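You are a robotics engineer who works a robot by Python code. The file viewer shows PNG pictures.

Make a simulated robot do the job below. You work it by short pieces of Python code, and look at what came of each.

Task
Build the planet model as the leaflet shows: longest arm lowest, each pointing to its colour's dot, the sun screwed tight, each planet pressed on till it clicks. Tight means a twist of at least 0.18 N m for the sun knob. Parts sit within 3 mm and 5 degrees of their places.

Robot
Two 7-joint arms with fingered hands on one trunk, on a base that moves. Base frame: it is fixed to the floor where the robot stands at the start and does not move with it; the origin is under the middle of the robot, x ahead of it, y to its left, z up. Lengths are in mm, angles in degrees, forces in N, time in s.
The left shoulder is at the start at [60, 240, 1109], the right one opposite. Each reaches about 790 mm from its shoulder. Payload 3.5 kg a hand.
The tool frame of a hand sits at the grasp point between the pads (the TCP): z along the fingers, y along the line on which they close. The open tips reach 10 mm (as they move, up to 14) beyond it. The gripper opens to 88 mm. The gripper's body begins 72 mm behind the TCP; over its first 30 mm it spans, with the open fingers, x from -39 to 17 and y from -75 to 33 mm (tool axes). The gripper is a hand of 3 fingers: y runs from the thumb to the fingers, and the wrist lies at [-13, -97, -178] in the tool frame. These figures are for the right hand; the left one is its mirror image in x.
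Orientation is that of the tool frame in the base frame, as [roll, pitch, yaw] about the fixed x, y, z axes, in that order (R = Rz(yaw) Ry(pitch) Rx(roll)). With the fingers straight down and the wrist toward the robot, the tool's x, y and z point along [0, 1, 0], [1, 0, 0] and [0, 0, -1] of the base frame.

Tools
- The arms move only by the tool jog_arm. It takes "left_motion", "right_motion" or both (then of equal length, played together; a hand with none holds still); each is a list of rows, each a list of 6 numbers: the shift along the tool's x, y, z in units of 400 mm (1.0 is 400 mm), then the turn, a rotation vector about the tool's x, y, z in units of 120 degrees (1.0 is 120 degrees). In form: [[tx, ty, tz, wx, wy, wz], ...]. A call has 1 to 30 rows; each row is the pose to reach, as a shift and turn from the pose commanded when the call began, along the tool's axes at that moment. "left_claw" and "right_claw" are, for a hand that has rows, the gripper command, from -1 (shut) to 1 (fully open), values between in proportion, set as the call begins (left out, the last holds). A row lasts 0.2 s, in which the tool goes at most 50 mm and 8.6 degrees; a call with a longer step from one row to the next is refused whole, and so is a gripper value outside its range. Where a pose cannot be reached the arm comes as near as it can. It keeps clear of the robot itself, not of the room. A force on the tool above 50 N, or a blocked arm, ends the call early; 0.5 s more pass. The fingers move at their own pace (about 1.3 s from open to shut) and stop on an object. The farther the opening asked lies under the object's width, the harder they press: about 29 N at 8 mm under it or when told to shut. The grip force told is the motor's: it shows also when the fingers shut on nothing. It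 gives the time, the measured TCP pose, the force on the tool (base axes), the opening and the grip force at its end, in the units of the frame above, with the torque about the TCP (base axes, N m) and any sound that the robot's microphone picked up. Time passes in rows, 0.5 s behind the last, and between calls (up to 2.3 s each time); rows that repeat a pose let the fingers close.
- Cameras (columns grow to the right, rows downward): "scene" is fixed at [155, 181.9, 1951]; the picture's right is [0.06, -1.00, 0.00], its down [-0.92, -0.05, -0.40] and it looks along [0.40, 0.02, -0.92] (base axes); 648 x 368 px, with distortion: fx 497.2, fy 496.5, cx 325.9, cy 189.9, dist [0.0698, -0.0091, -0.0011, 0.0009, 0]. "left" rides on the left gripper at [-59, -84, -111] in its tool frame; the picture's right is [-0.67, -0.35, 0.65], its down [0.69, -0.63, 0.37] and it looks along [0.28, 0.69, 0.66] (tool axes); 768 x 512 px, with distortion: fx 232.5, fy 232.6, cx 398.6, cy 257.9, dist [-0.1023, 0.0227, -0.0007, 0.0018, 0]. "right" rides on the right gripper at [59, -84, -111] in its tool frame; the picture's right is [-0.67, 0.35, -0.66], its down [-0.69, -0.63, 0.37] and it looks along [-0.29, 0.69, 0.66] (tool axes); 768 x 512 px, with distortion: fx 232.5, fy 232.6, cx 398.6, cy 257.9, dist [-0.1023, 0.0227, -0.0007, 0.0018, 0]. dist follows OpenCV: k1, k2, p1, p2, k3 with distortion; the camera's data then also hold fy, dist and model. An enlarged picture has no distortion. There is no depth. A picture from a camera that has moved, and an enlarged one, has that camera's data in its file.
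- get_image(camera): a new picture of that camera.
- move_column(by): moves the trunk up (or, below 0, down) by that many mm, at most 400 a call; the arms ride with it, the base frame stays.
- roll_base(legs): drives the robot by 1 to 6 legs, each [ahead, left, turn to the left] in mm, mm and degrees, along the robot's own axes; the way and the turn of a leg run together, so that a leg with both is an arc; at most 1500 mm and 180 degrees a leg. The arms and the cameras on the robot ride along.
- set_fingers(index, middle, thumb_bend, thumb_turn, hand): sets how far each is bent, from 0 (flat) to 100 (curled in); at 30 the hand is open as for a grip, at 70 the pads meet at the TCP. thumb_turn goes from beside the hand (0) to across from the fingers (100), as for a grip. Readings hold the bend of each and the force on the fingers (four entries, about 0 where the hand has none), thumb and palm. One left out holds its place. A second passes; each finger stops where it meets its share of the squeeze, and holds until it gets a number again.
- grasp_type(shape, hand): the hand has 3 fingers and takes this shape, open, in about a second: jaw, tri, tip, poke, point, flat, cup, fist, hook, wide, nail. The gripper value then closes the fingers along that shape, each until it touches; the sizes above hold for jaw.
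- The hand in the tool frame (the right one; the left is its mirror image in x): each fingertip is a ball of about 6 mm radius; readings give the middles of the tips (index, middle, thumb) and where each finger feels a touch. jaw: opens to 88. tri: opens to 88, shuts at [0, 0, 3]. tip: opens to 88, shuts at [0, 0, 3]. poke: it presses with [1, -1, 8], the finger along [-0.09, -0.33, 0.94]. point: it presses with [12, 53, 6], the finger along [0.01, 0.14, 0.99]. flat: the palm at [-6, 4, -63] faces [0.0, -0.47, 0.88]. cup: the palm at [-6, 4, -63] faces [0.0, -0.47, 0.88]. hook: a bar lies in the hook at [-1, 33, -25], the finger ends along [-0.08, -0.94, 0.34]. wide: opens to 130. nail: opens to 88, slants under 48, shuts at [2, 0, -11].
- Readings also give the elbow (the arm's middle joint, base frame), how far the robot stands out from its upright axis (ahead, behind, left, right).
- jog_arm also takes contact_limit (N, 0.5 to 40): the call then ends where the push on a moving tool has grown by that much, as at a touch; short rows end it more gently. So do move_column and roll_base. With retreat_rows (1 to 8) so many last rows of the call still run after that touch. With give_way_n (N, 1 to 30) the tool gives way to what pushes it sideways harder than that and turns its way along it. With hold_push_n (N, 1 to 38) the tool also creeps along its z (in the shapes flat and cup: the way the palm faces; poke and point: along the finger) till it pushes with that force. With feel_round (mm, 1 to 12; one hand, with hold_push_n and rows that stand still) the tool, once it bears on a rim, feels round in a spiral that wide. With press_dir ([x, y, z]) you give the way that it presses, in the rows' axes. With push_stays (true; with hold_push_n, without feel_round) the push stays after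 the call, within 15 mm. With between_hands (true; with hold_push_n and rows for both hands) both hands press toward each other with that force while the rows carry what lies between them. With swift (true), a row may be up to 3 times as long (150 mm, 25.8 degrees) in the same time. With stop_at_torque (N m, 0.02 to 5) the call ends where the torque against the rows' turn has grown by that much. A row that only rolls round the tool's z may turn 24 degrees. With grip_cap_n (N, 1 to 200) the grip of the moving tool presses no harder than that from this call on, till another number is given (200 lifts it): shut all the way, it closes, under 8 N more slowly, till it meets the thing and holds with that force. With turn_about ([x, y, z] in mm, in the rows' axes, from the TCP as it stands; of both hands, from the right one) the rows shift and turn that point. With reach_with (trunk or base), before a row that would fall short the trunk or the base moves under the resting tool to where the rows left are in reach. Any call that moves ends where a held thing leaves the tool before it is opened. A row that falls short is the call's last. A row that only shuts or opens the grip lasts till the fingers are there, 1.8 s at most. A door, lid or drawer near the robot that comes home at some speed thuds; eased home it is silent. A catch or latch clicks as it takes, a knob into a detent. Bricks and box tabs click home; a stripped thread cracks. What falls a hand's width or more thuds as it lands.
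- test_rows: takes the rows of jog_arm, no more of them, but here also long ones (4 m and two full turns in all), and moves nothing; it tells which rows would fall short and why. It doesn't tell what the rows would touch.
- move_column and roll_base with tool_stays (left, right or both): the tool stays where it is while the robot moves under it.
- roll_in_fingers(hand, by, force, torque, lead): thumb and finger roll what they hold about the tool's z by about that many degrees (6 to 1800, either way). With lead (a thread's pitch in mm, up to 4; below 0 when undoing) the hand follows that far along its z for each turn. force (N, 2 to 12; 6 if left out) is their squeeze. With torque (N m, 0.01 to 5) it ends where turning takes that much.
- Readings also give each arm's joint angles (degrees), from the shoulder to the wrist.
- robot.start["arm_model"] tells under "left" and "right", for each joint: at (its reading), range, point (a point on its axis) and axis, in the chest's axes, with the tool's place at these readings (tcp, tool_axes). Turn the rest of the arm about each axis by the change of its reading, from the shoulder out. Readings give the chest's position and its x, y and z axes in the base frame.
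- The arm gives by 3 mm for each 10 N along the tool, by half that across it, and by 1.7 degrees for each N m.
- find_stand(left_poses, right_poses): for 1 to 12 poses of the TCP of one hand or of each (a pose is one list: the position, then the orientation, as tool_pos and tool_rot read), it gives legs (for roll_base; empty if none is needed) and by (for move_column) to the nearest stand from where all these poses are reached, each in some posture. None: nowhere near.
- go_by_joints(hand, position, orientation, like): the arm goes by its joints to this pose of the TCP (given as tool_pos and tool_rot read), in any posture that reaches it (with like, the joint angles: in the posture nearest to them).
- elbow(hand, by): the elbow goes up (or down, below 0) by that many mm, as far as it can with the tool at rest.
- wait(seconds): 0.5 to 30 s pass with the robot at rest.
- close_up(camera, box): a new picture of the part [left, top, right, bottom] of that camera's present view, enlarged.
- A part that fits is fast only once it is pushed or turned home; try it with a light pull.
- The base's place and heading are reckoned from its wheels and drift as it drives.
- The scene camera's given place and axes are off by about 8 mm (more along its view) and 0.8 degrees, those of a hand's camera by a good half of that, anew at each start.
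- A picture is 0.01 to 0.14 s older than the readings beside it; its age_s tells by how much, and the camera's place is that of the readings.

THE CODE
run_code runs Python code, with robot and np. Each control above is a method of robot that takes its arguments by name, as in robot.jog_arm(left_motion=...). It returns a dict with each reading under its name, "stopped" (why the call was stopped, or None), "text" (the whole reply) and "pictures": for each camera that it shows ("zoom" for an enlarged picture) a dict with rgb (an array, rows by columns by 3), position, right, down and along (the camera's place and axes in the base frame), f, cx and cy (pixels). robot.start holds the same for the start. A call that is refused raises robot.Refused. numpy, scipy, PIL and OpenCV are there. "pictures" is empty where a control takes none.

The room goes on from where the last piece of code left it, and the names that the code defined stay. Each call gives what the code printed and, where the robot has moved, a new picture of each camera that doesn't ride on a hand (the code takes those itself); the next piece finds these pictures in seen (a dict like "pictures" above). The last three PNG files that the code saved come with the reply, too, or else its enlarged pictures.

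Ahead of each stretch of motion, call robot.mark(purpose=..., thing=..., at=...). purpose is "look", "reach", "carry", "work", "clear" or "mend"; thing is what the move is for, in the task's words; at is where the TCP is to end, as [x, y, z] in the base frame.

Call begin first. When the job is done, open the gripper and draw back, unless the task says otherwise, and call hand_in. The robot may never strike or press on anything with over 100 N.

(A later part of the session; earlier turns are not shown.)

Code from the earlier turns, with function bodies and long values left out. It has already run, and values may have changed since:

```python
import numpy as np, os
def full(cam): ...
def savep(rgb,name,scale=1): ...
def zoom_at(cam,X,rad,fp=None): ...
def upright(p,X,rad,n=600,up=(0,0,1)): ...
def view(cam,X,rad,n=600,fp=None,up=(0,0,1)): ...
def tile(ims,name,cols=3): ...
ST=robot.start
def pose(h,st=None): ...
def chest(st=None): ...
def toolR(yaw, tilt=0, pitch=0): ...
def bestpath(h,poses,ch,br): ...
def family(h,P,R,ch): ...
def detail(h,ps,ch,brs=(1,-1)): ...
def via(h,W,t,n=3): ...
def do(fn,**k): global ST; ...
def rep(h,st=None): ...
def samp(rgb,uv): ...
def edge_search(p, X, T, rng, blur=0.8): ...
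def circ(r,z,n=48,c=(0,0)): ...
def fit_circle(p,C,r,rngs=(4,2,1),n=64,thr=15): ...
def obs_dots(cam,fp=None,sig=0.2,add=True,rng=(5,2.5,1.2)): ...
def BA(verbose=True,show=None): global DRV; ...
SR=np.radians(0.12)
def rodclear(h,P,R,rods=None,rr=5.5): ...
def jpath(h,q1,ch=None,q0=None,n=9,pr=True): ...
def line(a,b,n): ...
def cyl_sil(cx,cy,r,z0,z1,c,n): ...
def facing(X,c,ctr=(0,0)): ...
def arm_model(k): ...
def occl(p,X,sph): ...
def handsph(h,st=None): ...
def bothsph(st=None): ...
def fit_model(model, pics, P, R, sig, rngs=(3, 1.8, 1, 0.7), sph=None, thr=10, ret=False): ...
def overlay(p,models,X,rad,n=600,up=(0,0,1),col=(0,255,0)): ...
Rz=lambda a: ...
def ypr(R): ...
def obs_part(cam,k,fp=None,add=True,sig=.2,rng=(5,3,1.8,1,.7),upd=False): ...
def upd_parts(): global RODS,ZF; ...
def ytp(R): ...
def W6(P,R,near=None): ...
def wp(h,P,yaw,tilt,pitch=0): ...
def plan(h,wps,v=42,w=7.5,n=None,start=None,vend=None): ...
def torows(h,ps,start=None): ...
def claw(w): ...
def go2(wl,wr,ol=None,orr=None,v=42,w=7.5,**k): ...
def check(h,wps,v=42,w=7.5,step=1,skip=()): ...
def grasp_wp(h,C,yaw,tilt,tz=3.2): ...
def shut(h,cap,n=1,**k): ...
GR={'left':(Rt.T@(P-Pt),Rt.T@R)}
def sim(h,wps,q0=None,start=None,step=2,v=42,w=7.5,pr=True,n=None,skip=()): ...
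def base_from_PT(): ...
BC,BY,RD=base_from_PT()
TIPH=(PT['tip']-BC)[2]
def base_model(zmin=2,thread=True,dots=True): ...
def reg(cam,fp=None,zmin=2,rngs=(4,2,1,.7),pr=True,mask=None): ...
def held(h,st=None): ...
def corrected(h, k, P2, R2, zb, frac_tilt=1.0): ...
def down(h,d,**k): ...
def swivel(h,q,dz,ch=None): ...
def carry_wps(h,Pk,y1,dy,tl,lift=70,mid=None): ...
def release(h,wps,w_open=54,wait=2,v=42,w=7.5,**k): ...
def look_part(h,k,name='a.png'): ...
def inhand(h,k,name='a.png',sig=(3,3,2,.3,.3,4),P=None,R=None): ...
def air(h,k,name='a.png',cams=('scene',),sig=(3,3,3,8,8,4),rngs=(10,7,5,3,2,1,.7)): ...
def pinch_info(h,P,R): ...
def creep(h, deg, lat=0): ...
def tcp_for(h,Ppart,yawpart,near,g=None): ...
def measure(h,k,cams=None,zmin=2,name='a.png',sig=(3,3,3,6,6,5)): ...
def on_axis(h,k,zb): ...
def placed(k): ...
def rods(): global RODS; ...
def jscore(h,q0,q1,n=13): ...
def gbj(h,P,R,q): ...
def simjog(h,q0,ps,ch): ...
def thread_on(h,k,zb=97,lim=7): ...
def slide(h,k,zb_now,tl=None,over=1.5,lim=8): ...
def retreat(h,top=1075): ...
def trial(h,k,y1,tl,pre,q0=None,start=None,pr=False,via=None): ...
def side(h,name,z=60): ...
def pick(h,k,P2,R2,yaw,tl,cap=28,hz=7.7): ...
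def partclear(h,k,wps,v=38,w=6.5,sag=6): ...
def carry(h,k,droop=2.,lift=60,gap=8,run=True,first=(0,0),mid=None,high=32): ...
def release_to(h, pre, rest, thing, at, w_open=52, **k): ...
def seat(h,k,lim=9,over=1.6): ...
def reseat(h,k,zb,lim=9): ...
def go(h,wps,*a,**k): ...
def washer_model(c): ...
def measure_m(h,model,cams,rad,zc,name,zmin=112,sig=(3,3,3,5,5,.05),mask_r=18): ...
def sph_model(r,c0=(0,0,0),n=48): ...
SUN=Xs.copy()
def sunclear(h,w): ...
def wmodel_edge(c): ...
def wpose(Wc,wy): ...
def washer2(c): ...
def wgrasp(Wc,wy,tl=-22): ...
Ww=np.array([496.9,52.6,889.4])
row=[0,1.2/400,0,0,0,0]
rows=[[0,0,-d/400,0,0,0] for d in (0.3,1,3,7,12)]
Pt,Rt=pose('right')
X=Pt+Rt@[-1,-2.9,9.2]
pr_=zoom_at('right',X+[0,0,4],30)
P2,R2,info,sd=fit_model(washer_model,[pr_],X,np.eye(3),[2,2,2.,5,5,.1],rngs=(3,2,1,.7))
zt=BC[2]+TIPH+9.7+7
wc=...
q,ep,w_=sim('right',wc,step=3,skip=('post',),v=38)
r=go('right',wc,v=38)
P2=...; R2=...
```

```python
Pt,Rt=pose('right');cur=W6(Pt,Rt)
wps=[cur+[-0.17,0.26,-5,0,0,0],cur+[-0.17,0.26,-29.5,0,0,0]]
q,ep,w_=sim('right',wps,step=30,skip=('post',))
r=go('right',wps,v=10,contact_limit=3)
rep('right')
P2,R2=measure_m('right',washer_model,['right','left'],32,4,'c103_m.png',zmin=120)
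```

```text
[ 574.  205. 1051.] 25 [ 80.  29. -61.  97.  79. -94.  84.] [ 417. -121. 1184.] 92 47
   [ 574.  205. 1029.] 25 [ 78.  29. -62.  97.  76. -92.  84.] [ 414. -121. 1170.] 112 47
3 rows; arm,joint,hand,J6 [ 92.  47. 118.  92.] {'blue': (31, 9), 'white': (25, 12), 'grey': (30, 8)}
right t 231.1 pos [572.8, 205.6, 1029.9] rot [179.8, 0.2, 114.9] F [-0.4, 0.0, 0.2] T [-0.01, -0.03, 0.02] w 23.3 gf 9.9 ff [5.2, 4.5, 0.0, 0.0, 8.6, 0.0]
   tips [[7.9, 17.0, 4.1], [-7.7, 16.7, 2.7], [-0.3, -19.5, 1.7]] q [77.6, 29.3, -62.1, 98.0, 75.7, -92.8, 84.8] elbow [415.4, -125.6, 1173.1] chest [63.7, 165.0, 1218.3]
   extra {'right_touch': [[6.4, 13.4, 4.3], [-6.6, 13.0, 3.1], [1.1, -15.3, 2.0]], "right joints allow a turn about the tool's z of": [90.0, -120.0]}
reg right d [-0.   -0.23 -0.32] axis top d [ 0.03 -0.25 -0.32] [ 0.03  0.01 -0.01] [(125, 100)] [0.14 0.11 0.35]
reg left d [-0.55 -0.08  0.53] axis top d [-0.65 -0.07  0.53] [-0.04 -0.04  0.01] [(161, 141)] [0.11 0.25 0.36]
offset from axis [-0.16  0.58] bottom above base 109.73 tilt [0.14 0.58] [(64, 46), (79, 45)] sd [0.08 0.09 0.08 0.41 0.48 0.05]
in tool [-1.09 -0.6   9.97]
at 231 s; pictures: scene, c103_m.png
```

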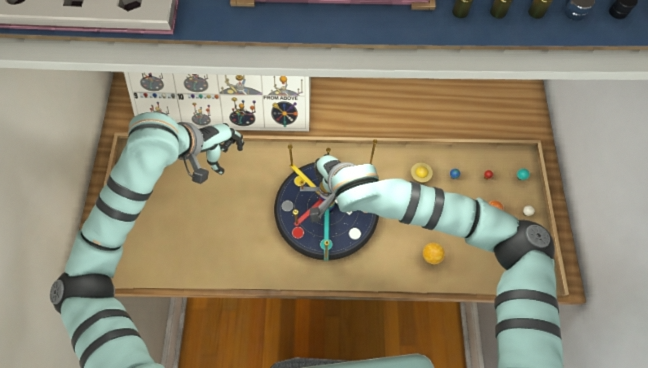

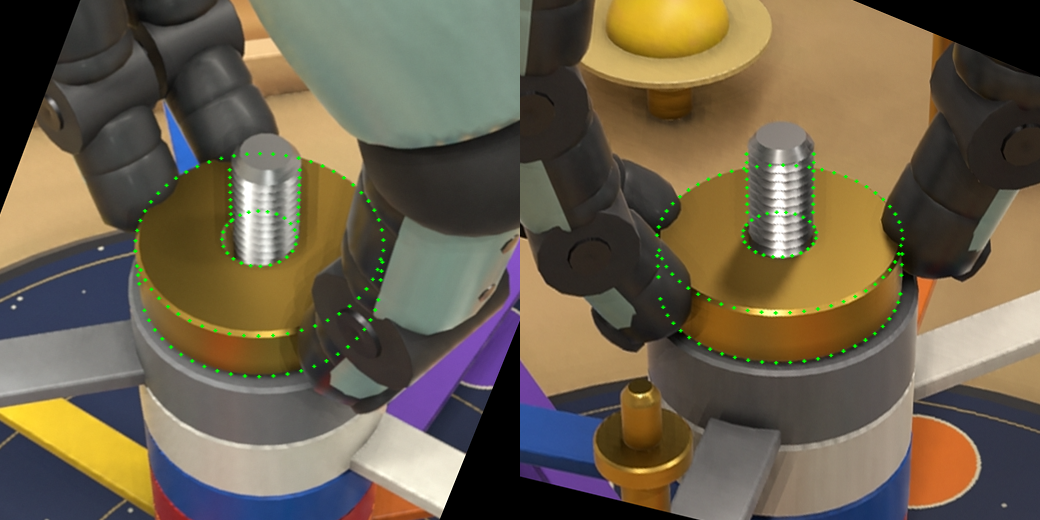

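```python
def sun_model(c):
    E=sph_model(SR)(c);E+=cyl_sil(0,0,9,-37,-24,c,5)
    X,T=circ(9,-SH+.3,40);f=facing(X,c);E.append((X[f>.05],T[f>.05],.7));return E
SR=22.5;SH=39.5
pl_=zoom_at('left',SUN-[0,0,8],42);ps_=zoom_at('scene',SUN,40)
P2,R2,info,sd=fit_model(sun_model,[pl_],SUN,np.eye(3),[3,3,1,.2,.2,.1],rngs=(4,3,2,1,.7));print(P2,info,sd)
tile([overlay(pl_,[(sun_model,P2,R2)],P2-[0,0,8],38,600),overlay(ps_,[(sun_model,P2,R2)],P2,38,600,up=(1,0,0))],'c104_sun.png')
Pt,Rt=pose('right');cur=W6(Pt,Rt)
for yaw in (-30,-15,0):
    ws=[cur+[0,0,25,0,0,0],np.r_[556,165,1078,20,0,0],np.r_[500,45,1062,(yaw+10)/2,0,0],np.r_[SUN[:2],985,yaw,0,0],np.r_[SUN[:2],SUN[2]+2,yaw,0,0]]
    print(yaw);q,ep,w_=sim('right',ws,step=3)
```

```text
[472.41 -26.66 930.48] [(69, 52)] [0.08 0.73 0.43 0.19 0.18 0.1 ]
-30
   [ 573.  206. 1044.] 25 [ 79.  29. -61.  97.  78. -94.  84.] [ 416. -121. 1179.] 99 47
   [ 532.  114. 1075.] 9 [  81.   45.  -62.  117.   88. -108.  111.] [ 398. -196. 1217.] 85 27
   [ 495.   32. 1057.] -13 [  82.   57.  -70.  131.   96. -119.  143.] [ 371. -244. 1243.] 39 13
   [472. -30. 969.] -30 [  72.   61.  -79.  134.   85. -122.  161.] [ 347. -273. 1203.] 11 10
   [472. -30. 930.] -30 [  67.   59.  -81.  131.   77. -119.  160.] [ 345. -270. 1175.] 14 12
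12 rows; arm,joint,hand,J6 [ 11.   9. 103.  94.] {'blue': (38, 9), 'white': (19, 16), 'grey': (34, 8), 'post': (15, 16), 'orange': (23, 15)}
-15
   [ 573.  206. 1044.] 25 [ 79.  29. -61.  97.  78. -94.  84.] [ 416. -121. 1179.] 99 47
   [ 530.  110. 1074.] 10 [  80.   46.  -62.  118.   88. -107.  109.] [ 395. -201. 1215.] 80 26
   [ 484.    3. 1038.] -10 [  74.   63.  -66.  135.   88. -114.  134.] [ 344. -277. 1223.] 6 9
   [472. -30. 940.] -15 [  59.   63.  -72.  134.   67. -109.  136.] [ 317. -295. 1163.] -10 10
   [472. -30. 930.] -15 [  58.   63.  -73.  133.   65. -108.  135.] [ 315. -294. 1157.] -9 11
11 rows; arm,joint,hand,J6 [-12.   7. 103.  94.] {'blue': (38, 9), 'white': (19, 16), 'grey': (34, 8), 'post': (15, 16), 'orange': (22, 15)}
0
   [ 573.  206. 1044.] 25 [ 79.  29. -61.  97.  78. -94.  84.] [ 416. -121. 1179.] 99 47
   [ 530.  110. 1074.] 13 [  79.   47.  -61.  118.   88. -105.  106.] [ 394. -204. 1212.] 77 26
   [ 484.    3. 1038.] 2 [  68.   66.  -60.  136.   83. -104.  115.] [ 327. -294. 1208.] -9 8
   [472. -30. 940.] 0 [ 51.  67. -64. 135.  60. -94. 111.] [ 288. -315. 1152.] -29 9
   [472. -30. 930.] 0 [ 50.  66. -65. 134.  58. -93. 111.] [ 287. -314. 1146.] -28 10
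11 rows; arm,joint,hand,J6 [-31.   6. 103.  93.] {'blue': (38, 9), 'white': (19, 16), 'grey': (34, 8), 'post': (15, 16), 'orange': (23, 15)}
at 231 s; pictures: c104_sun.png
```

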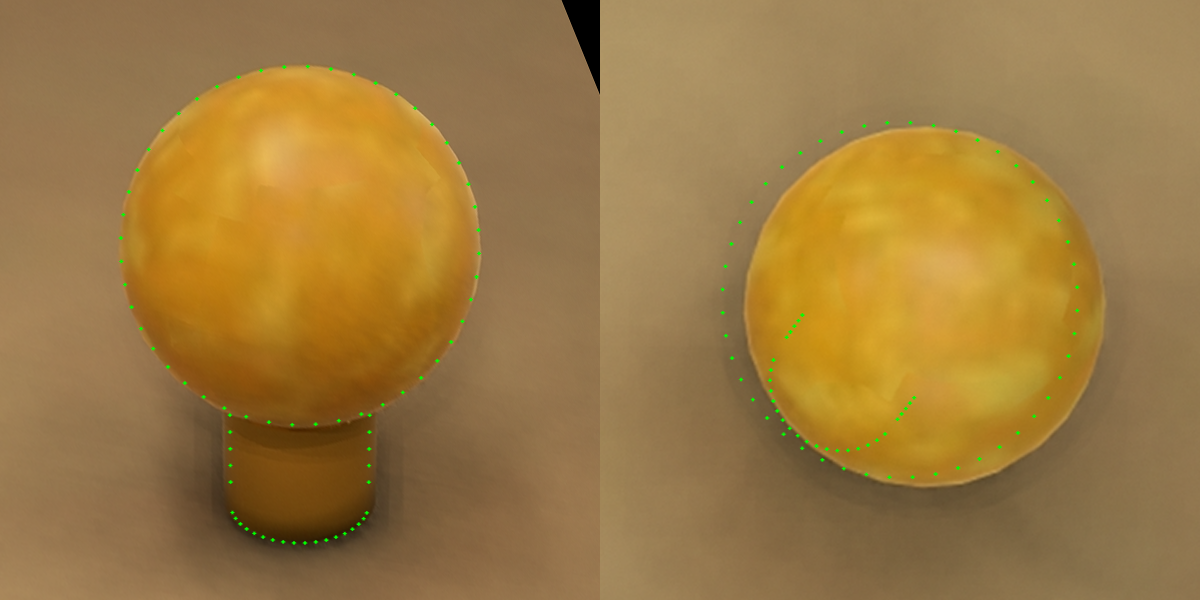

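```python
PL={'grey':(582,-16),'purple':(587,-95),'orange':(592,-176),'white':(593,-251),'yellow':(676,-14),'blue':(676,-91),'red':(679,-168),'teal':(684,-247)}
ch=chest()
def best(h,P,R,sg=-1):
    f=family(h,P,R,ch)[sg];i=f['sc'].argmax();ok=f['sc']>8
    return f['sc'][i],f['q'][i],f['E'][i],f['cl'][i],(f['E'][ok,2].min(),f['E'][ok,2].max()) if ok.any() else None
for name,P in [('sun',np.r_[SUN[:2],931]),('grey',np.r_[PL['grey'],912]),('white',np.r_[PL['white'],912]),('teal',np.r_[PL['teal'],912]),('red',np.r_[PL['red'],912])]:
    print(name)
    for yaw in (-45,-20,0,25,50,90):
        o=[]
        for sg in(-1,1):
            s,q,E,cl,rgz=best('right',P,toolR(yaw),sg)
            if s>3: print('  ',yaw,sg,round(s),q.round(),E.round(),round(cl),None if rgz is None else np.round(rgz))
```

```text
sun
   -45 -1 12 [  14.  -10.  -12.  124.   11. -139.   91.] [176. -16. 929.] 98 [929. 929.]
   -45 1 17 [ 108.   45. -126.  126. -147.   89.  -50.] [ 398. -161. 1324.] 112 [1114. 1363.]
   -20 -1 14 [  12.    2.  -12.  130.   30. -132.   75.] [170. -76. 921.] 104 [ 921. 1315.]
   -20 1 14 [ 12.   2. -12. 130. 113. 133. 158.] [170. -76. 921.] 104 [ 921. 1060.]
   0 -1 12 [  10.    3.   -6.  132.   42. -125.   53.] [164. -89. 920.] 107 [ 920. 1343.]
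   0 1 12 [ 10.   3.  -6. 132. 134. 125. 145.] [164. -89. 920.] 107 [920. 931.]
   25 -1 15 [  12.    9.    0.  129.   64. -123.   33.] [ 173. -122.  925.] 102 [ 922. 1336.]
   25 1 15 [ 12.  -2.   6. 129. 148. 129. 113.] [172. -67. 922.] 100 [922. 928.]
   50 -1 22 [  15.   20.    0.  122.   86. -120.   17.] [ 193. -176.  944.] 96 [928. 992.]
   50 1 13 [ 19.  -7.  18. 123. 141. 151.  69.] [205. -40. 933.] 86 [933. 992.]
   90 -1 34 [  25.   31.   -6.  107.  116. -126.   -9.] [ 242. -216.  984.] 85 [ 955. 1027.]
   90 1 22 [  26.   38.  -12.  108. -141.  115.   90.] [ 244. -244. 1004.] 56 [ 984. 1332.]
grey
   -45 -1 25 [  49.   34.  -48.   99.   70. -137.  147.] [ 341. -190. 1054.] 95 [ 959. 1329.]
   -45 1 25 [ 101.   40. -120.   99. -139.   81.  -67.] [ 412. -145. 1286.] 117 [ 995. 1329.]
   -20 -1 33 [  91.   51. -108.  106.   67.  -76.  136.] [ 390. -211. 1253.] 83 [ 948. 1332.]
   -20 1 16 [ 104.   45. -126.  106. -148.   63.  -71.] [ 401. -168. 1303.] 118 [ 954. 1332.]
   0 -1 33 [  34.   35.  -30.  107.   52. -101.   75.] [ 282. -216. 1010.] 83 [ 945. 1330.]
   0 1 20 [ 25.  -0.   0. 106. 141. 109. 152.] [240. -63. 945.] 66 [ 945. 1330.]
   25 -1 34 [ 30.  30. -18. 103.  62. -93.  36.] [ 266. -203.  991.] 86 [ 949. 1324.]
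   25 1 18 [  92.   60. -114.  105. -146.   32. -114.] [ 366. -248. 1270.] 47 [ 951. 1298.]
   50 -1 32 [ 33.  34. -18.  96.  82. -90.   7.] [ 280. -217. 1010.] 81 [ 962. 1254.]
   50 1 19 [  35.   39.  -24.   96. -145.   84.  140.] [ 285. -236. 1029.] 62 [ 969. 1086.]
   90 -1 35 [  45.   35.  -24.   76.  113. -103.  -31.] [ 327. -209. 1050.] 87 [1001. 1217.]
   90 1 32 [  45.   35.  -24.   76. -132.  103.   84.] [ 327. -209. 1050.] 87 [1003. 1292.]
white
   -45 -1 33 [  26.   26.    6.   95.   35. -112.   79.] [ 250. -200.  979.] 83 [ 963. 1310.]
   -45 1 15 [ 43.  -8.  48.  96. 117.  94. 155.] [303. -26. 989.] 51 [ 971. 1310.]
   -20 -1 33 [  23.   27.   12.   96.   45. -100.   47.] [ 235. -209.  976.] 82 [ 961. 1007.]
   -20 1 21 [ 32.   5.  36.  96. 143. 103. 138.] [ 274. -100.  964.] 60 [ 961. 1001.]
   0 -1 31 [  26.   21.   24.   93.   54. -102.   17.] [ 248. -183.  970.] 79 [ 967. 1005.]
   0 1 20 [ 46.  -3.  60.  94. 139. 108.  98.] [320. -55. 999.] 50 [972. 999.]
   25 -1 27 [  33.   18.   36.   84.   67. -115.   -9.] [ 280. -167.  984.] 69 [ 984. 1009.]
   25 1 22 [ 47.   5.  60.  84. 142. 124.  70.] [ 330.  -96. 1008.] 54 [ 991. 1008.]
   50 -1 26 [  47.   15.   54.   70.   69. -138.  -30.] [ 335. -144. 1024.] 66 [1013. 1031.]
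   50 1 25 [ 50.  13.  60.  70. 136. 139.  40.] [ 345. -131. 1031.] 71 [1018. 1031.]
   90 -1 12 [  56.   29.   42.   37.   84. -150.  -52.] [ 362. -196. 1091.] 31 [1090. 1099.]
   90 1 12 [ 56.  29.  42.  37. 140. 150.   4.] [ 362. -196. 1091.] 31 [1090. 1099.]
teal
   -45 -1 35 [ 43.  31.  -6.  67.  34. -97.  79.] [ 324. -201. 1041.] 88 [1019. 1277.]
   -45 1 23 [  90.   56. -120.   68. -124.   53.  -97.] [ 375. -236. 1253.] 58 [1032. 1277.]
   -20 -1 33 [ 39.  33.   0.  70.  43. -85.  46.] [ 307. -214. 1033.] 83 [1013. 1280.]
   -20 1 26 [ 51.   4.  48.  71. 137.  85. 142.] [ 348.  -82. 1027.] 66 [1013. 1280.]
   0 -1 30 [ 41.  25.  18.  66.  46. -87.  11.] [ 318. -185. 1024.] 76 [1021. 1253.]
   0 1 22 [ 56.   5.  60.  67. 142.  90. 112.] [ 364.  -84. 1047.] 83 [1026. 1253.]
   25 -1 36 [  58.   14.   60.   54.   31. -100.  -34.] [ 373. -127. 1068.] 89 [1051. 1092.]
   25 1 14 [  45.   39.    0.   53. -148.   81.  120.] [ 322. -236. 1069.] 36 [1062. 1251.]
   50 -1 17 [ 66.  30.  60.  21.  35. -99. -56.] [ 384. -190. 1135.] 42 [1132. 1181.]
   50 1 13 [  61.   38.    6.   21. -149.   92.   75.] [ 373. -211. 1134.] 31 [1133. 1181.]
red
   -45 -1 38 [  46.   34.  -24.   74.   45. -105.   99.] [ 333. -202. 1052.] 94 [1006. 1288.]
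   -45 1 31 [  91.   52. -114.   75. -133.   65.  -92.] [ 388. -215. 1250.] 79 [1020. 1288.]
   -20 -1 34 [ 40.  32. -12.  78.  44. -91.  62.] [ 309. -206. 1029.] 85 [ 996. 1294.]
   -20 1 23 [  93.   57. -120.   79. -130.   42. -101.] [ 374. -236. 1265.] 59 [ 996. 1294.]
   0 -1 34 [ 38.  32.  -6.  76.  53. -84.  34.] [ 304. -210. 1026.] 85 [ 999. 1273.]
   0 1 20 [ 51.  -3.  48.  77. 141.  92. 121.] [ 340.  -43. 1020.] 61 [1001. 1273.]
   25 -1 35 [ 41.  32.   0.  68.  70. -86.  -0.] [ 315. -208. 1035.] 88 [1018. 1254.]
   25 1 22 [ 58.   0.  60.  69. 142. 103.  86.] [ 364.  -56. 1048.] 84 [1032. 1254.]
   50 -1 38 [  55.   15.   42.   51.   55. -111.  -37.] [ 368. -129. 1061.] 97 [1057. 1247.]
   50 1 26 [  49.   39.  -12.   51. -135.   87.  100.] [ 341. -223. 1082.] 66 [1064. 1247.]
at 231 s; pictures: none, as the robot has not moved
```

```python
Pt,Rt=pose('right');cur=W6(Pt,Rt);S0=np.array([472.4,-29,929.5])
for yaw in (60,90,110):
    ws=[cur+[0,0,25,0,0,0],np.r_[556,165,1078,30,0,0],np.r_[500,45,1062,(yaw+30)/2,0,0],np.r_[S0[:2],985,yaw,0,0],np.r_[S0[:2],S0[2]+2,yaw,0,0]]
    print(yaw);q,ep,w_=sim('right',ws,step=30)
# by joints
for top in ([560,175,1080],[540,125,1082]):
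  ws=[cur+[0,0,25,0,0,0],np.r_[top,25,0,0]]
  q1,ep,w_=sim('right',ws,pr=False)
  for yaw in (70,90,105):
    f=family('right',np.r_[S0[:2],990],toolR(yaw),ch)[-1]
    for i in np.where((f['sc']>24)&(f['E'][:,2]<1100))[0][::2]:
        print(top,yaw,f['q'][i].round(),f['E'][i].round(),jscore('right',q1,f['q'][i]))
```

```text
60
   [ 573.  206. 1044.] 25 [ 79.  29. -61.  97.  78. -94.  84.] [ 416. -121. 1179.] 99 47
   [472. -29. 932.] 60 [ 34.  67. -41. 120.  91. -63.   8.] [ 241. -331. 1119.] -43 24
11 rows; arm,joint,hand,J6 [-49.  18. 101.  63.] {'blue': (38, 9), 'white': (18, 16), 'grey': (34, 8), 'post': (15, 16), 'orange': (31, 15)}
90
   [ 573.  206. 1043.] 25 [ 79.  29. -62.  97.  78. -94.  84.] [ 416. -121. 1179.] 100 47
   [472. -29. 932.] 90 [ 37.  60. -37. 108. 117. -81. -26.] [ 264. -309. 1100.] -22 36
14 rows; arm,joint,hand,J6 [-32.  24. 102.  79.] {'blue': (38, 9), 'white': (19, 16), 'grey': (34, 8), 'post': (15, 16), 'orange': (32, 15)}
110
   [ 573.  206. 1044.] 25 [ 79.  29. -61.  97.  78. -94.  84.] [ 416. -121. 1179.] 99 47
   [472. -29. 932.] 110 [ 42.  55. -39. 101. 130. -97. -39.] [ 289. -289. 1095.] -3 34
16 rows; arm,joint,hand,J6 [-15.  27. 101.  81.] {'blue': (38, 9), 'white': (18, 16), 'grey': (34, 8), 'post': (15, 16), 'orange': (33, 15)}
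[560, 175, 1080] 70 [  26.   29.    0.  119.  113. -131.   18.] [ 248. -210.  984.] {'dev': 18, 'len': 245, 'arm': 68, 'hand': 78, 'rod': 3, 'xmax': 560, 'dq': 69}
[560, 175, 1080] 90 [  31.   36.   -6.  111.  126. -130.    2.] [ 268. -233. 1012.] {'dev': 10, 'len': 241, 'arm': 54, 'hand': 78, 'rod': 9, 'xmax': 560, 'dq': 84}
[540, 125, 1082] 70 [  26.   29.    0.  119.  113. -131.   18.] [ 248. -210.  984.] {'dev': 17, 'len': 197, 'arm': 72, 'hand': 78, 'rod': 21, 'xmax': 540, 'dq': 69}
[540, 125, 1082] 90 [  31.   36.   -6.  111.  126. -130.    2.] [ 268. -233. 1012.] {'dev': 9, 'len': 193, 'arm': 54, 'hand': 78, 'rod': 28, 'xmax': 540, 'dq': 85}
at 231 s; pictures: none, as the robot has not moved
```

```python
H0=np.r_[S0[:2],990]
f=family('right',H0,toolR(88),ch)[-1]
ok=np.where((f['sc']>15)&(f['E'][:,2]<1100))[0]
for i in ok: print(f['q'][i].round(),f['E'][i].round(),f['sc'][i].round())
i=ok[np.abs(f['E'][ok,1]+205).argmin()];qs=f['q'][i]
q,ep,w_=sim('right',[np.r_[S0[:2],932,88,0,0]],q0=qs,start=(H0,toolR(88)),step=9)
wc=[np.r_[S0[:2],975,88,0,0],np.r_[492,15,1085,92,0,0],np.r_[535,120,1112,100,0,0],np.r_[BC[:2],1092,110,0,0]]
q,ep,w_=sim('right',wc,q0=q,start=ep,step=3)
q2,ep2,w_=sim('right',[np.r_[BC[:2],1080,-50,0,0]],q0=q,start=ep,step=2)
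q2,ep2,w_=sim('right',[np.r_[BC[:2],1080,150,0,0]],q0=q2,start=ep2,step=3)
```

```text
[  30.   36.   -6.  112.  125. -128.    3.] [ 266. -235. 1012.] 26.0
[  30.   28.    0.  112.  129. -143.   11.] [ 268. -201.  991.] 21.0
   [472. -29. 981.] 88 [  29.   27.    0.  111.  128. -143.   10.] [ 263. -196.  986.] 68 21
   [472. -29. 932.] 88 [  24.   19.    3.  108.  120. -146.    2.] [ 240. -163.  958.] 50 18
4 rows; arm,joint,hand,J6 [ 50.  18. 178. 143.] {}
   [472. -29. 946.] 88 [  25.   21.    2.  109.  122. -145.    4.] [ 246. -173.  965.] 54 19
   [ 484.   -3. 1063.] 90 [  43.   34.   -6.  110.  137. -140.   19.] [ 320. -213. 1045.] 72 24
   [ 526.   98. 1111.] 98 [  61.   22.  -14.   94.  134. -141.   18.] [ 387. -130. 1095.] 22 23
   [ 569.  196. 1095.] 109 [  72.    4.   -9.   65.  119. -142.   -1.] [ 401.  -19. 1127.] 37 22
   [ 573.  204. 1092.] 110 [  73.    2.   -8.   62.  117. -142.   -4.] [ 401.   -9. 1131.] 40 22
11 rows; arm,joint,hand,J6 [ 21.  19.  48. 139.] {'post': (42, 15), 'grey': (38, 15)}
   [ 573.  204. 1092.] 108 [  73.    2.   -8.   63.  115. -140.   -2.] [ 399.  -11. 1127.] 40 24
   [ 573.  204. 1091.] 93 [  68.    2.   -9.   73.  105. -134.    7.] [ 392.  -18. 1104.] 42 25
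   [ 573.  204. 1090.] 79 [  64.    2.  -10.   81.   95. -130.   18.] [ 384.  -23. 1087.] 43 25
   [ 573.  204. 1089.] 64 [  62.    2.  -12.   88.   86. -127.   30.] [ 377.  -25. 1075.] 44 25
   [ 573.  204. 1088.] 50 [  60.    1.  -15.   92.   77. -127.   44.] [ 372.  -23. 1066.] 48 24
   [ 573.  204. 1086.] 36 [  59.    0.  -18.   95.   70. -131.   59.] [ 368.  -17. 1062.] 55 23
   [ 573.  204. 1085.] 21 [  59.   -3.  -19.   96.   63. -137.   74.] [ 362.   -3. 1059.] 61 20
   [ 573.  204. 1084.] 7 [  59.   -7.  -19.   94.   56. -145.   89.] [ 354.   20. 1058.] 66 16
   [ 573.  204. 1083.] -7 [  60.  -13.  -18.   91.   49. -152.  102.] [ 342.   48. 1060.] 68 10
   [ 573.  204. 1082.] -22 [  61.  -19.  -14.   85.   40. -158.  114.] [ 330.   75. 1067.] 67 4
   [ 573.  204. 1081.] -36 [  63.  -25.   -8.   78.   30. -162.  124.] [ 318.  103. 1080.] 63 -2
   [ 573.  204. 1080.] -48 [  67.  -30.    1.   71.   21. -163.  133.] [ 310.  124. 1097.] 60 -7
   [ 573.  204. 1080.] -50 [  68.  -31.    2.   70.   19. -162.  134.] [ 308.  127. 1100.] 59 -8
24 rows; arm,joint,hand,J6 [ 40.  -8.  67. 127.] {'grey': (34, 16), 'post': (33, 15), 'white': (41, 16)}
   [ 573.  204. 1080.] -52 [  69.  -32.    4.   69.   16. -162.  135.] [ 307.  130. 1104.] 58 -9
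   [ 573.  204. 1080.] -74 [  83.  -37.   31.   53.    2. -164.  156.] [ 306.  155. 1152.] 53 -14
   [ 573.  204. 1080.] -96 [ 105.  -33.   76.   30.  -22. -161.  182.] [ 327.  153. 1222.] 52 -10
   [ 573.  204. 1080.] -117 [ 111.  -17.  159.    5.  -73. -171.  228.] [ 369.  105. 1240.] 50 -56
   [ 573.  204. 1080.] -139 [ 126.   -9.  191.   34.  -47. -214.  292.] [ 358.  104. 1315.] 27 -120
   [ 573.  204. 1080.] -160 [ 144.  -11.  143.   70. -101.  -88.  176.] [ 307.  118. 1395.] -75 -4
   [ 573.  204. 1080.] 178 [ 109.   -2.  183.   11.  -75. -154.  280.] [ 401.   47. 1252.] 43 -108
   [ 573.  204. 1080.] 157 [ 112.   -6.  162.   18.  -59. -141.  281.] [ 395.   59. 1267.] 43 -109
   [ 573.  204. 1080.] 150 [ 108.   -6.  153.   11.  -46. -145.  292.] [ 400.   50. 1248.] 52 -120
24 rows; arm,joint,hand,J6 [ -75. -139.   79.   88.] {'grey': (27, 16), 'post': (33, 15), 'white': (36, 15)}
at 231 s; pictures: none, as the robot has not moved
```

```python
for yw in (75,88):
    f=family('right',H0,toolR(yw),ch)[-1]
    ok=np.where((f['sc']>12)&(f['E'][:,2]<1100))[0]
    for i in ok:
        qs=f['q'][i];print(yw,qs.round(),f['E'][i].round(),f['sc'][i].round())
        q,ep,w1=sim('right',[np.r_[S0[:2],932,yw,0,0]],q0=qs,start=(H0,toolR(yw)),pr=False)
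        wc=[np.r_[S0[:2],975,yw,0,0],np.r_[492,15,1085,yw+5,0,0],np.r_[535,120,1112,yw+15,0,0],np.r_[BC[:2],1092,120,0,0]]
        q,ep,w2=sim('right',wc,q0=q,start=ep,pr=False)
        o=[]
        for ye in (60,30,0,-20,-40):
            q2,ep2,w3=sim('right',[np.r_[BC[:2],1080,ye,0,0]],q0=q,start=ep,pr=False);o.append((ye,int(w3[0]),int(w3[1])))
        print('    ',w1.round(),w2.round(),q.round(),o)
```

```text
75 [  27.   38.   -6.  117.  114. -119.    9.] [ 251. -245. 1010.] 22.0
     [ 46.  27. 180. 118.] [ 20.  27.  47. 118.] [  79.    9.  -23.   54.  128. -133.  -18.] [(60, 40, 31), (30, 40, 31), (0, 40, 23), (-20, 40, 5), (-40, 40, -1)]
75 [  27.   29.    0.  117.  117. -133.   15.] [ 253. -209.  986.] 27.0
     [ 61.  27. 180. 133.] [ 20.  22.  47. 132.] [  78.    4.  -13.   54.  125. -142.  -13.] [(60, 40, 23), (30, 40, 23), (0, 40, 15), (-20, 40, 3), (-40, 40, -3)]
75 [  27.   20.    6.  117.  124. -151.   24.] [ 256. -168.  969.] 13.0
     [ 51.   8. 180. 151.] [ 20.   7.  47. 146.] [  77.   -2.   -1.   54.  123. -157.   -4.] [(60, 40, 8), (30, 40, 8), (0, 40, 5), (-20, 40, 1), (-40, 40, -4)]
88 [  31.   43.  -12.  112.  123. -116.   -3.] [ 266. -263. 1036.] 15.0
     [ 27.  32. 178. 115.] [ 21.  29.  48. 115.] [  80.   11.  -29.   54.  131. -128.  -21.] [(60, 40, 34), (30, 40, 34), (0, 40, 32), (-20, 40, 18), (-40, 40, 0)]
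88 [  30.   36.   -6.  112.  125. -128.    3.] [ 266. -235. 1012.] 26.0
     [ 56.  33. 178. 128.] [ 21.  28.  48. 128.] [  79.    7.  -20.   54.  127. -135.  -17.] [(60, 40, 30), (30, 40, 30), (0, 40, 20), (-20, 40, -1), (-40, 40, -2)]
88 [  30.   28.    0.  112.  129. -143.   11.] [ 268. -201.  991.] 21.0
     [ 50.  18. 178. 143.] [ 21.  17.  48. 140.] [  77.    2.   -9.   54.  124. -147.  -10.] [(60, 40, 18), (30, 40, 18), (0, 40, 12), (-20, 40, 4), (-40, 40, -4)]
at 231 s; pictures: none, as the robot has not moved
```

```python
Pt,Rt=pose('right');cur=W6(Pt,Rt)
ws=[cur+[0,0,24,0,0,0],np.r_[563,183,1075,27,0,0],np.r_[540,125,1082,32,0,0]]
robot.mark(purpose='clear',thing='brass washer',at=[540.,125.,1082.])
r=release('right',ws,w_open=62,wait=2)
rep('right')
f=family('right',H0,toolR(88),chest())[-1];ok=np.where((f['sc']>12)&(f['E'][:,2]<1100))[0];i=ok[np.abs(f['E'][ok,1]+228).argmin()];qs=f['q'][i]
js=jscore('right',np.array(ST['right_joint angles']),qs);print(qs.round(),js)
assert r['stopped'] is None and js['rod']>15 and js['arm']>35
robot.mark(purpose='reach',thing='sun',at=[float(S0[0]),float(S0[1]),932.])
r=gbj('right',H0,toolR(88),qs)
pr_=zoom_at('right',S0-[0,0,8],42)
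P2,R2,info,sd=fit_model(sph_model(22.6),[pr_],S0,np.eye(3),[3,3,1,.2,.2,.1],rngs=(5,4,3,2,1,.7),sph=bothsph());print(P2,info,sd)
tile([overlay(pr_,[(sun_model,P2,R2)],P2-[0,0,8],38,520),view('left',BC+[0,0,115],45,520)],'c109_sun.png')
```

```text
right t 234.1 pos [540.3, 123.9, 1081.9] rot [-179.8, -0.1, 122.0] F [0.4, -0.1, -0.7] T [0.01, -0.03, 0.01] w 62.1 gf 0.0 ff [0.0, 0.1, 0.0, 0.0, 0.0, 0.1]
   tips [[6.8, 37.2, 4.3], [-7.1, 37.4, 2.8], [0.4, -37.8, 2.3]] q [75.7, 46.8, -54.8, 114.3, 88.5, -93.1, 76.5] elbow [390.7, -210.0, 1199.9] chest [63.5, 164.7, 1218.3]
   extra {"right joints allow a turn about the tool's z of": [110.0, -110.0]}
[  30.   36.   -6.  112.  125. -128.    3.] {'dev': 7, 'len': 191, 'arm': 53, 'hand': 78, 'rod': 27, 'xmax': 537, 'dq': 74}
right t 235.8 pos [474.4, -29.5, 988.8] rot [180.0, 0.1, 177.9] F [0.5, -0.1, -0.2] T [-0.04, 0.0, -0.02] w 62.1 gf 0.0 ff [0.0, 0.0, 0.0, 0.1, 0.1, 0.1]
   tips [[6.8, 37.2, 4.3], [-7.1, 37.4, 2.8], [0.4, -37.8, 2.3]] q [30.1, 38.2, -7.2, 112.5, 123.9, -124.4, 1.3] elbow [264.7, -244.8, 1016.3] chest [63.1, 164.7, 1217.9]
   asked [  30.   36.   -6.  112.  125. -128.    3.] [577.0, 251.0, 515.0, 482.0]
[472.52 -30.81 930.65] [(45, 43)] [0.12 0.16 0.32 0.2  0.2  0.1 ]
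at 236 s; pictures: scene, c109_sun.png
```

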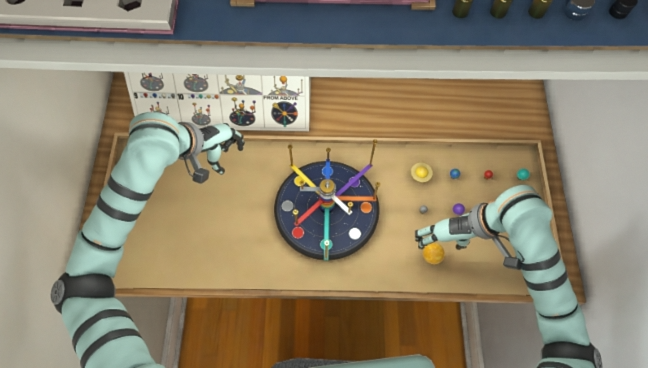

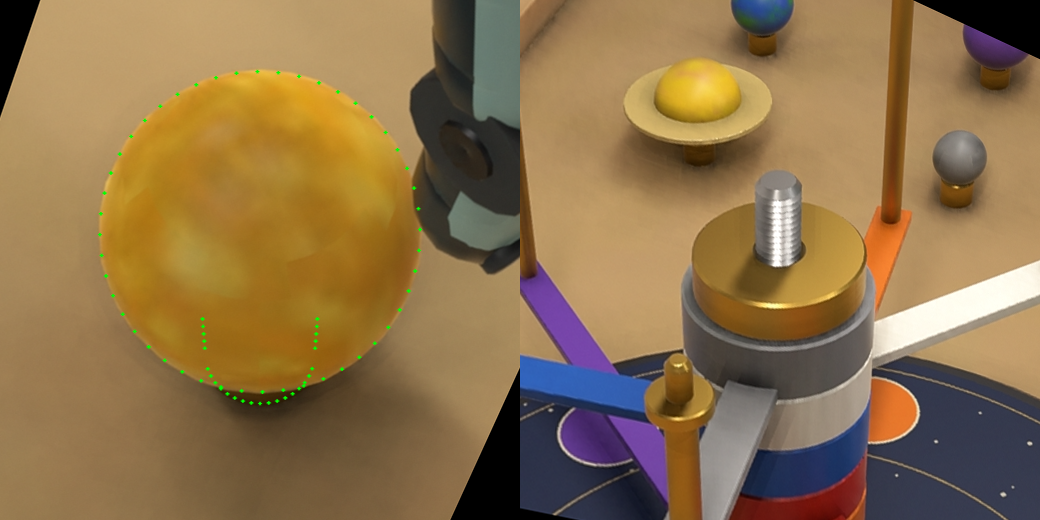

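```python
pl_=zoom_at('left',S0-[0,0,8],42);ps_=zoom_at('scene',S0,40)
for rr in (22.5,22.75,23,23.25):
    o=[]
    for p in (pr_,pl_):
        P2,R2,info,sd=fit_model(sph_model(rr),[p],S0,np.eye(3),[8,8,8,.2,.2,.1],rngs=(4,3,2,1,.7),sph=bothsph());o.append((P2.round(1),info))
    print(rr,o)
P2,R2,info,sd=fit_model(sph_model(22.8),[ps_],S0,np.eye(3),[8,8,.1,.2,.2,.1],rngs=(4,3,2,1,.7),sph=bothsph());print('scene',P2)
v=upright(pl_,S0-[0,0,8],38,900,(0,0,1));savep(v['rgb'],'c110_sun.png')
```

```text
22.5 [(array([472.2, -31.3, 931.6]), [(45, 43)]), (array([473.6, -22.7, 931. ]), [(48, 46)])]
22.75 [(array([472.9, -30.3, 929.7]), [(45, 43)]), (array([473.2, -27.3, 928.1]), [(48, 46)])]
23 [(array([473.6, -29.4, 927.7]), [(45, 43)]), (array([472.9, -32. , 925.3]), [(48, 46)])]
23.25 [(array([474.2, -28.5, 925.8]), [(45, 43)]), (array([472.5, -36.5, 922.6]), [(48, 47)])]
scene [471.95 -30.02 929.5 ]
at 236 s; pictures: c110_sun.png
```

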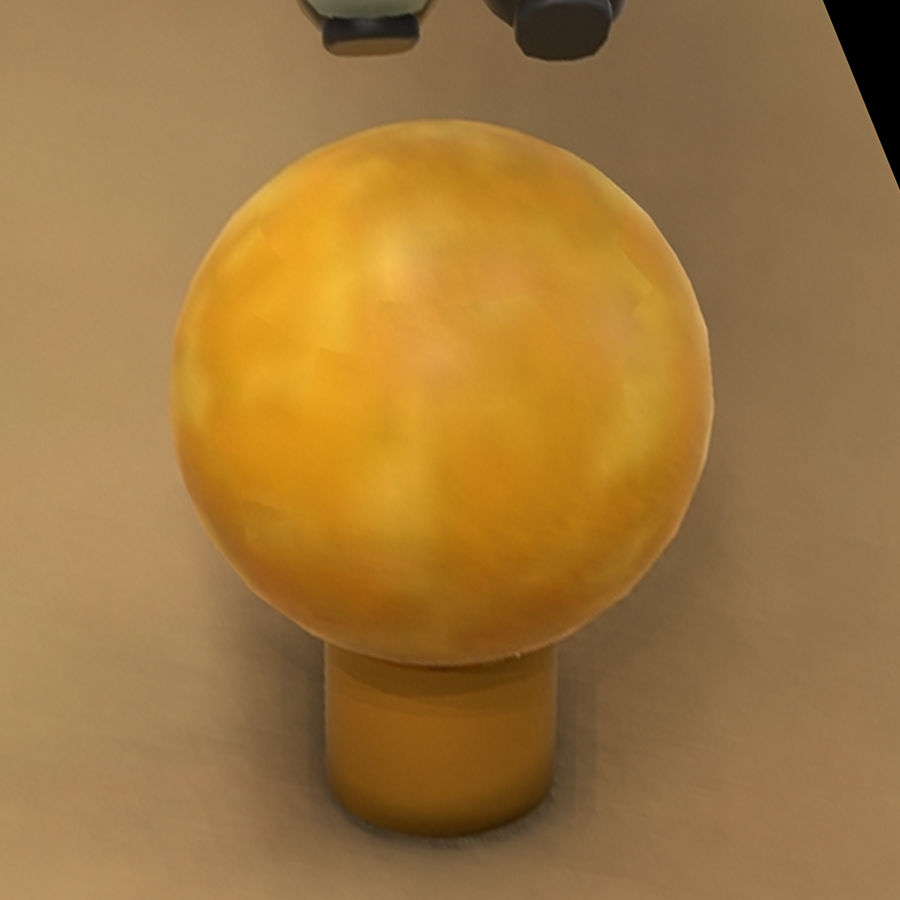

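```python
SR=22.85;SH=39.7
def sun_model(c):
    E=sph_model(SR)(c)
    def vis(X):
        d=c-X;d/=np.linalg.norm(d,axis=1)[:,None];t=-(X*d).sum(1);return (np.linalg.norm(X+t[:,None]*d,axis=1)>SR+.7)|(t<0)
    for X,T,w in cyl_sil(0,0,10,-SH+1.5,-22,c,8):
        k=vis(X);E.append((X[k],T[k],w))
    X,T=circ(10,-SH+.3,40);f=facing(X,c);k=(f>.05)&vis(X);E.append((X[k],T[k],.7));return [e for e in E if len(e[0])]
S0=np.array([473.2,-29.9,928.5])
g=np.r_[S0[:2],S0[2]+2.2,88,0,0]
r=go('right',[g],v=30)
rep('right')
pr_=zoom_at('right',S0-[0,0,8],42)
P2,R2,info,sd=fit_model(sun_model,[pr_],S0,np.eye(3),[3,3,3,.2,.2,.1],rngs=(4,3,2,1,.7));Pt,Rt=pose('right');print(P2,info,sd,'in tool',Rt.T@(P2-Pt))
tile([overlay(pr_,[(sun_model,P2,R2)],P2-[0,0,8],38,520),view('left',S0,50,520)],'c111_sun.png')
```

```text
right t 236.9 pos [470.4, -30.6, 931.5] rot [-179.8, 0.0, 178.3] F [-0.3, 0.0, -0.1] T [-0.04, 0.01, 0.02] w 62.1 gf 0.0 ff [0.0, 0.0, 0.0, 0.0, 0.0, 0.2]
   tips [[6.8, 37.2, 4.3], [-7.1, 37.4, 2.8], [0.4, -37.8, 2.3]] q [23.8, 31.6, -6.3, 109.1, 115.3, -124.3, -7.8] elbow [237.5, -220.1, 986.4] chest [63.3, 163.8, 1219.6]
   extra {"right joints allow a turn about the tool's z of": [130.0, -220.0]}
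[473.11 -31.66 928.53] [(42, 36)] [0.13 0.24 0.35 0.19 0.18 0.1 ] in tool [-2.74 -0.97  2.97]
at 237 s; pictures: scene, c111_sun.png
```

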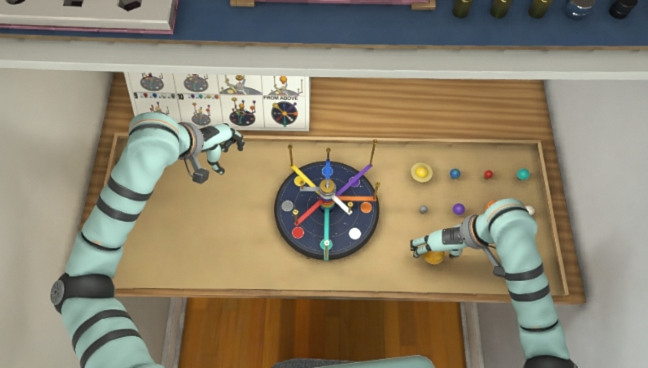

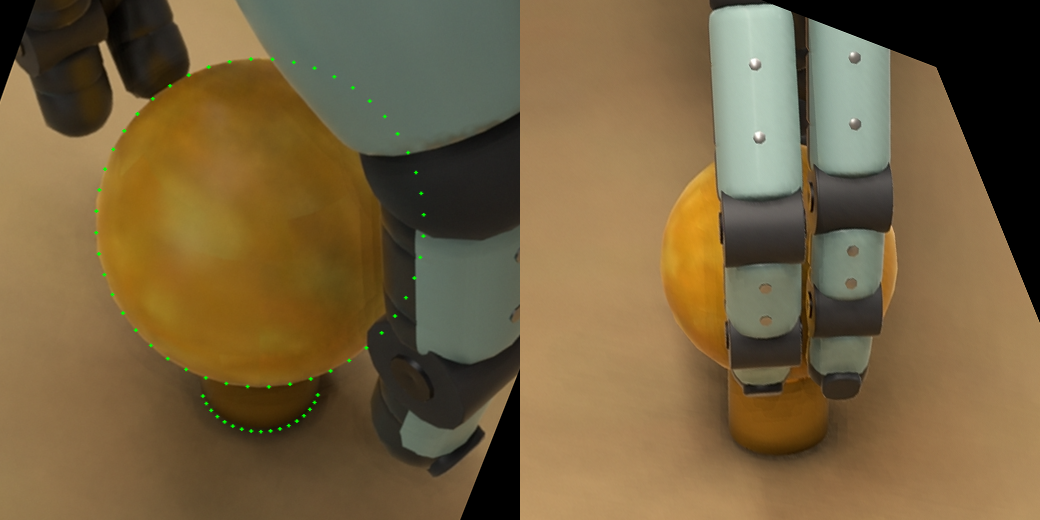

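```python
row=[-2.8/400,-0.8/400,0.8/400,0,0,0]
r=do('jog_arm',right_motion=[row]*5,right_claw=-1,grip_cap_n=14)
rep('right')
pr_=zoom_at('right',S0-[0,0,8],42)
P2,R2,info,sd=fit_model(sun_model,[pr_],P2,np.eye(3),[3,3,1,2,2,.1],rngs=(3,2,1,.7));Pt,Rt=pose('right');print(P2,ypr(R2),info,sd,'in tool',Rt.T@(P2-Pt))
tile([overlay(pr_,[(sun_model,P2,R2)],P2-[0,0,8],38,520),view('left',S0,50,520)],'c112_sun.png')
```

```text
right t 238.4 pos [474.2, -29.9, 930.8] rot [-179.8, 0.0, 178.2] F [-0.6, 0.7, 0.7] T [0.01, 0.0, 0.01] w 41.9 gf 7.8 ff [1.0, 0.1, 0.0, 0.0, 0.3, 0.0]
   tips [[7.0, 25.3, 3.5], [-7.9, 27.8, 4.1], [0.6, -29.5, 2.2]] q [24.2, 31.5, -6.3, 108.3, 115.2, -124.3, -8.2] elbow [241.8, -220.2, 984.4] chest [63.4, 163.9, 1219.6]
   extra {'left_mean force': [-0.04, -0.19, -0.03], 'right_mean force': [-0.03, 0.56, 0.19], 'right_touch': [[6.4, 21.6, 2.4], None, [-0.8, -24.1, 4.7]], "right joints allow a turn about the tool's z of": [130.0, -220.0]}
[471.41 -30.77 928.31] [-0.01 -0.25 -3.41] [(47, 41)] [0.12 0.26 0.33 0.33 0.35 0.1 ] in tool [ 2.76 -0.95  2.5 ]
at 238 s; pictures: scene, c112_sun.png
```

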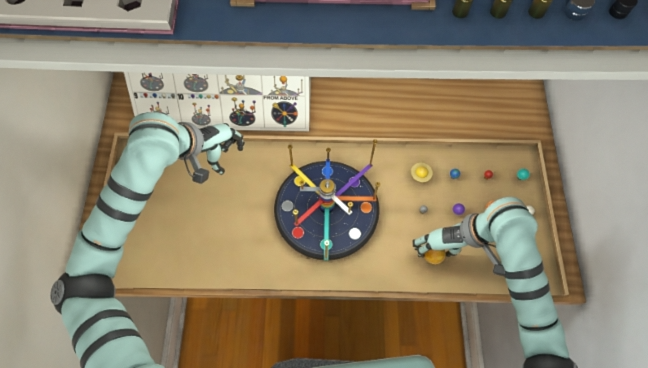

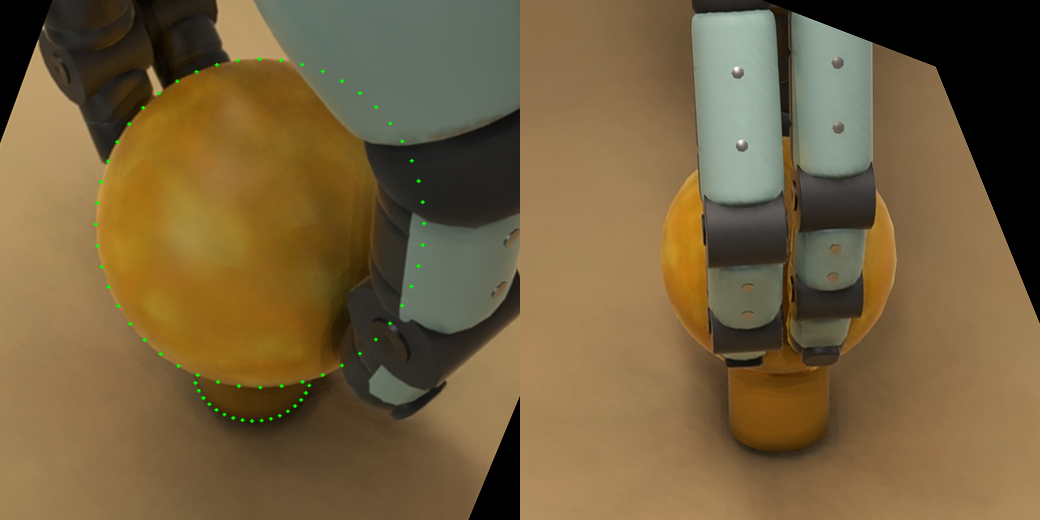

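```python
fp=full('right');print('cam in tool',Rt.T@(fp['position']-Pt))
robot.mark(purpose='carry',thing='sun',at=[float(BC[0]),float(BC[1]),1085.])
rows=[[0,0,-d/400,0,0,0] for d in (0,0,1.5,6,15)]
r=do('jog_arm',right_motion=rows)
rep('right')
Pt,Rt=pose('right');X=Pt+Rt@[0,-1,3];fp=full('right');print('cam in tool',Rt.T@(fp['position']-Pt))
pr_=zoom_at('right',X-[0,0,8],42);pl_=zoom_at('left',X-[0,0,8],42)
P2,R2,info,sd=fit_model(sun_model,[pr_],X,np.eye(3),[3,3,2,3,3,.1],rngs=(4,3,2,1,.7));print(P2,ypr(R2),info,sd,'in tool',Rt.T@(P2-Pt))
tile([overlay(pr_,[(sun_model,P2,R2)],P2-[0,0,8],38,520),overlay(pl_,[(sun_model,P2,R2)],P2-[0,0,8],38,520)],'c113_sun.png')
```

```text
cam in tool [  60.9   -88.02 -116.85]
right t 239.8 pos [472.8, -31.2, 947.1] rot [-179.8, 0.0, 178.2] F [0.5, -0.1, -1.5] T [0.03, 0.0, -0.01] w 37.2 gf 13.9 ff [6.3, 6.6, 0.0, 0.0, 12.6, 0.0]
   tips [[8.2, 24.3, 3.3], [-7.1, 23.8, 3.4], [-0.2, -26.7, 2.5]] q [25.7, 33.7, -6.9, 109.6, 117.6, -123.9, -5.8] elbow [244.3, -228.3, 992.6] chest [63.5, 163.8, 1219.6]
   extra {'right_touch': [[6.3, 20.2, 2.7], [-6.6, 19.4, 2.5], [-0.8, -23.1, 3.6]], "right joints allow a turn about the tool's z of": [130.0, -220.0]}
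cam in tool [  59.88  -88.49 -116.65]
[471.5  -32.22 944.55] [-0.04 -0.81 -5.36] [(44, 44)] [0.15 0.31 0.37 0.33 0.31 0.1 ] in tool [ 1.27 -1.05  2.56]
at 240 s; pictures: scene, c113_sun.png
```

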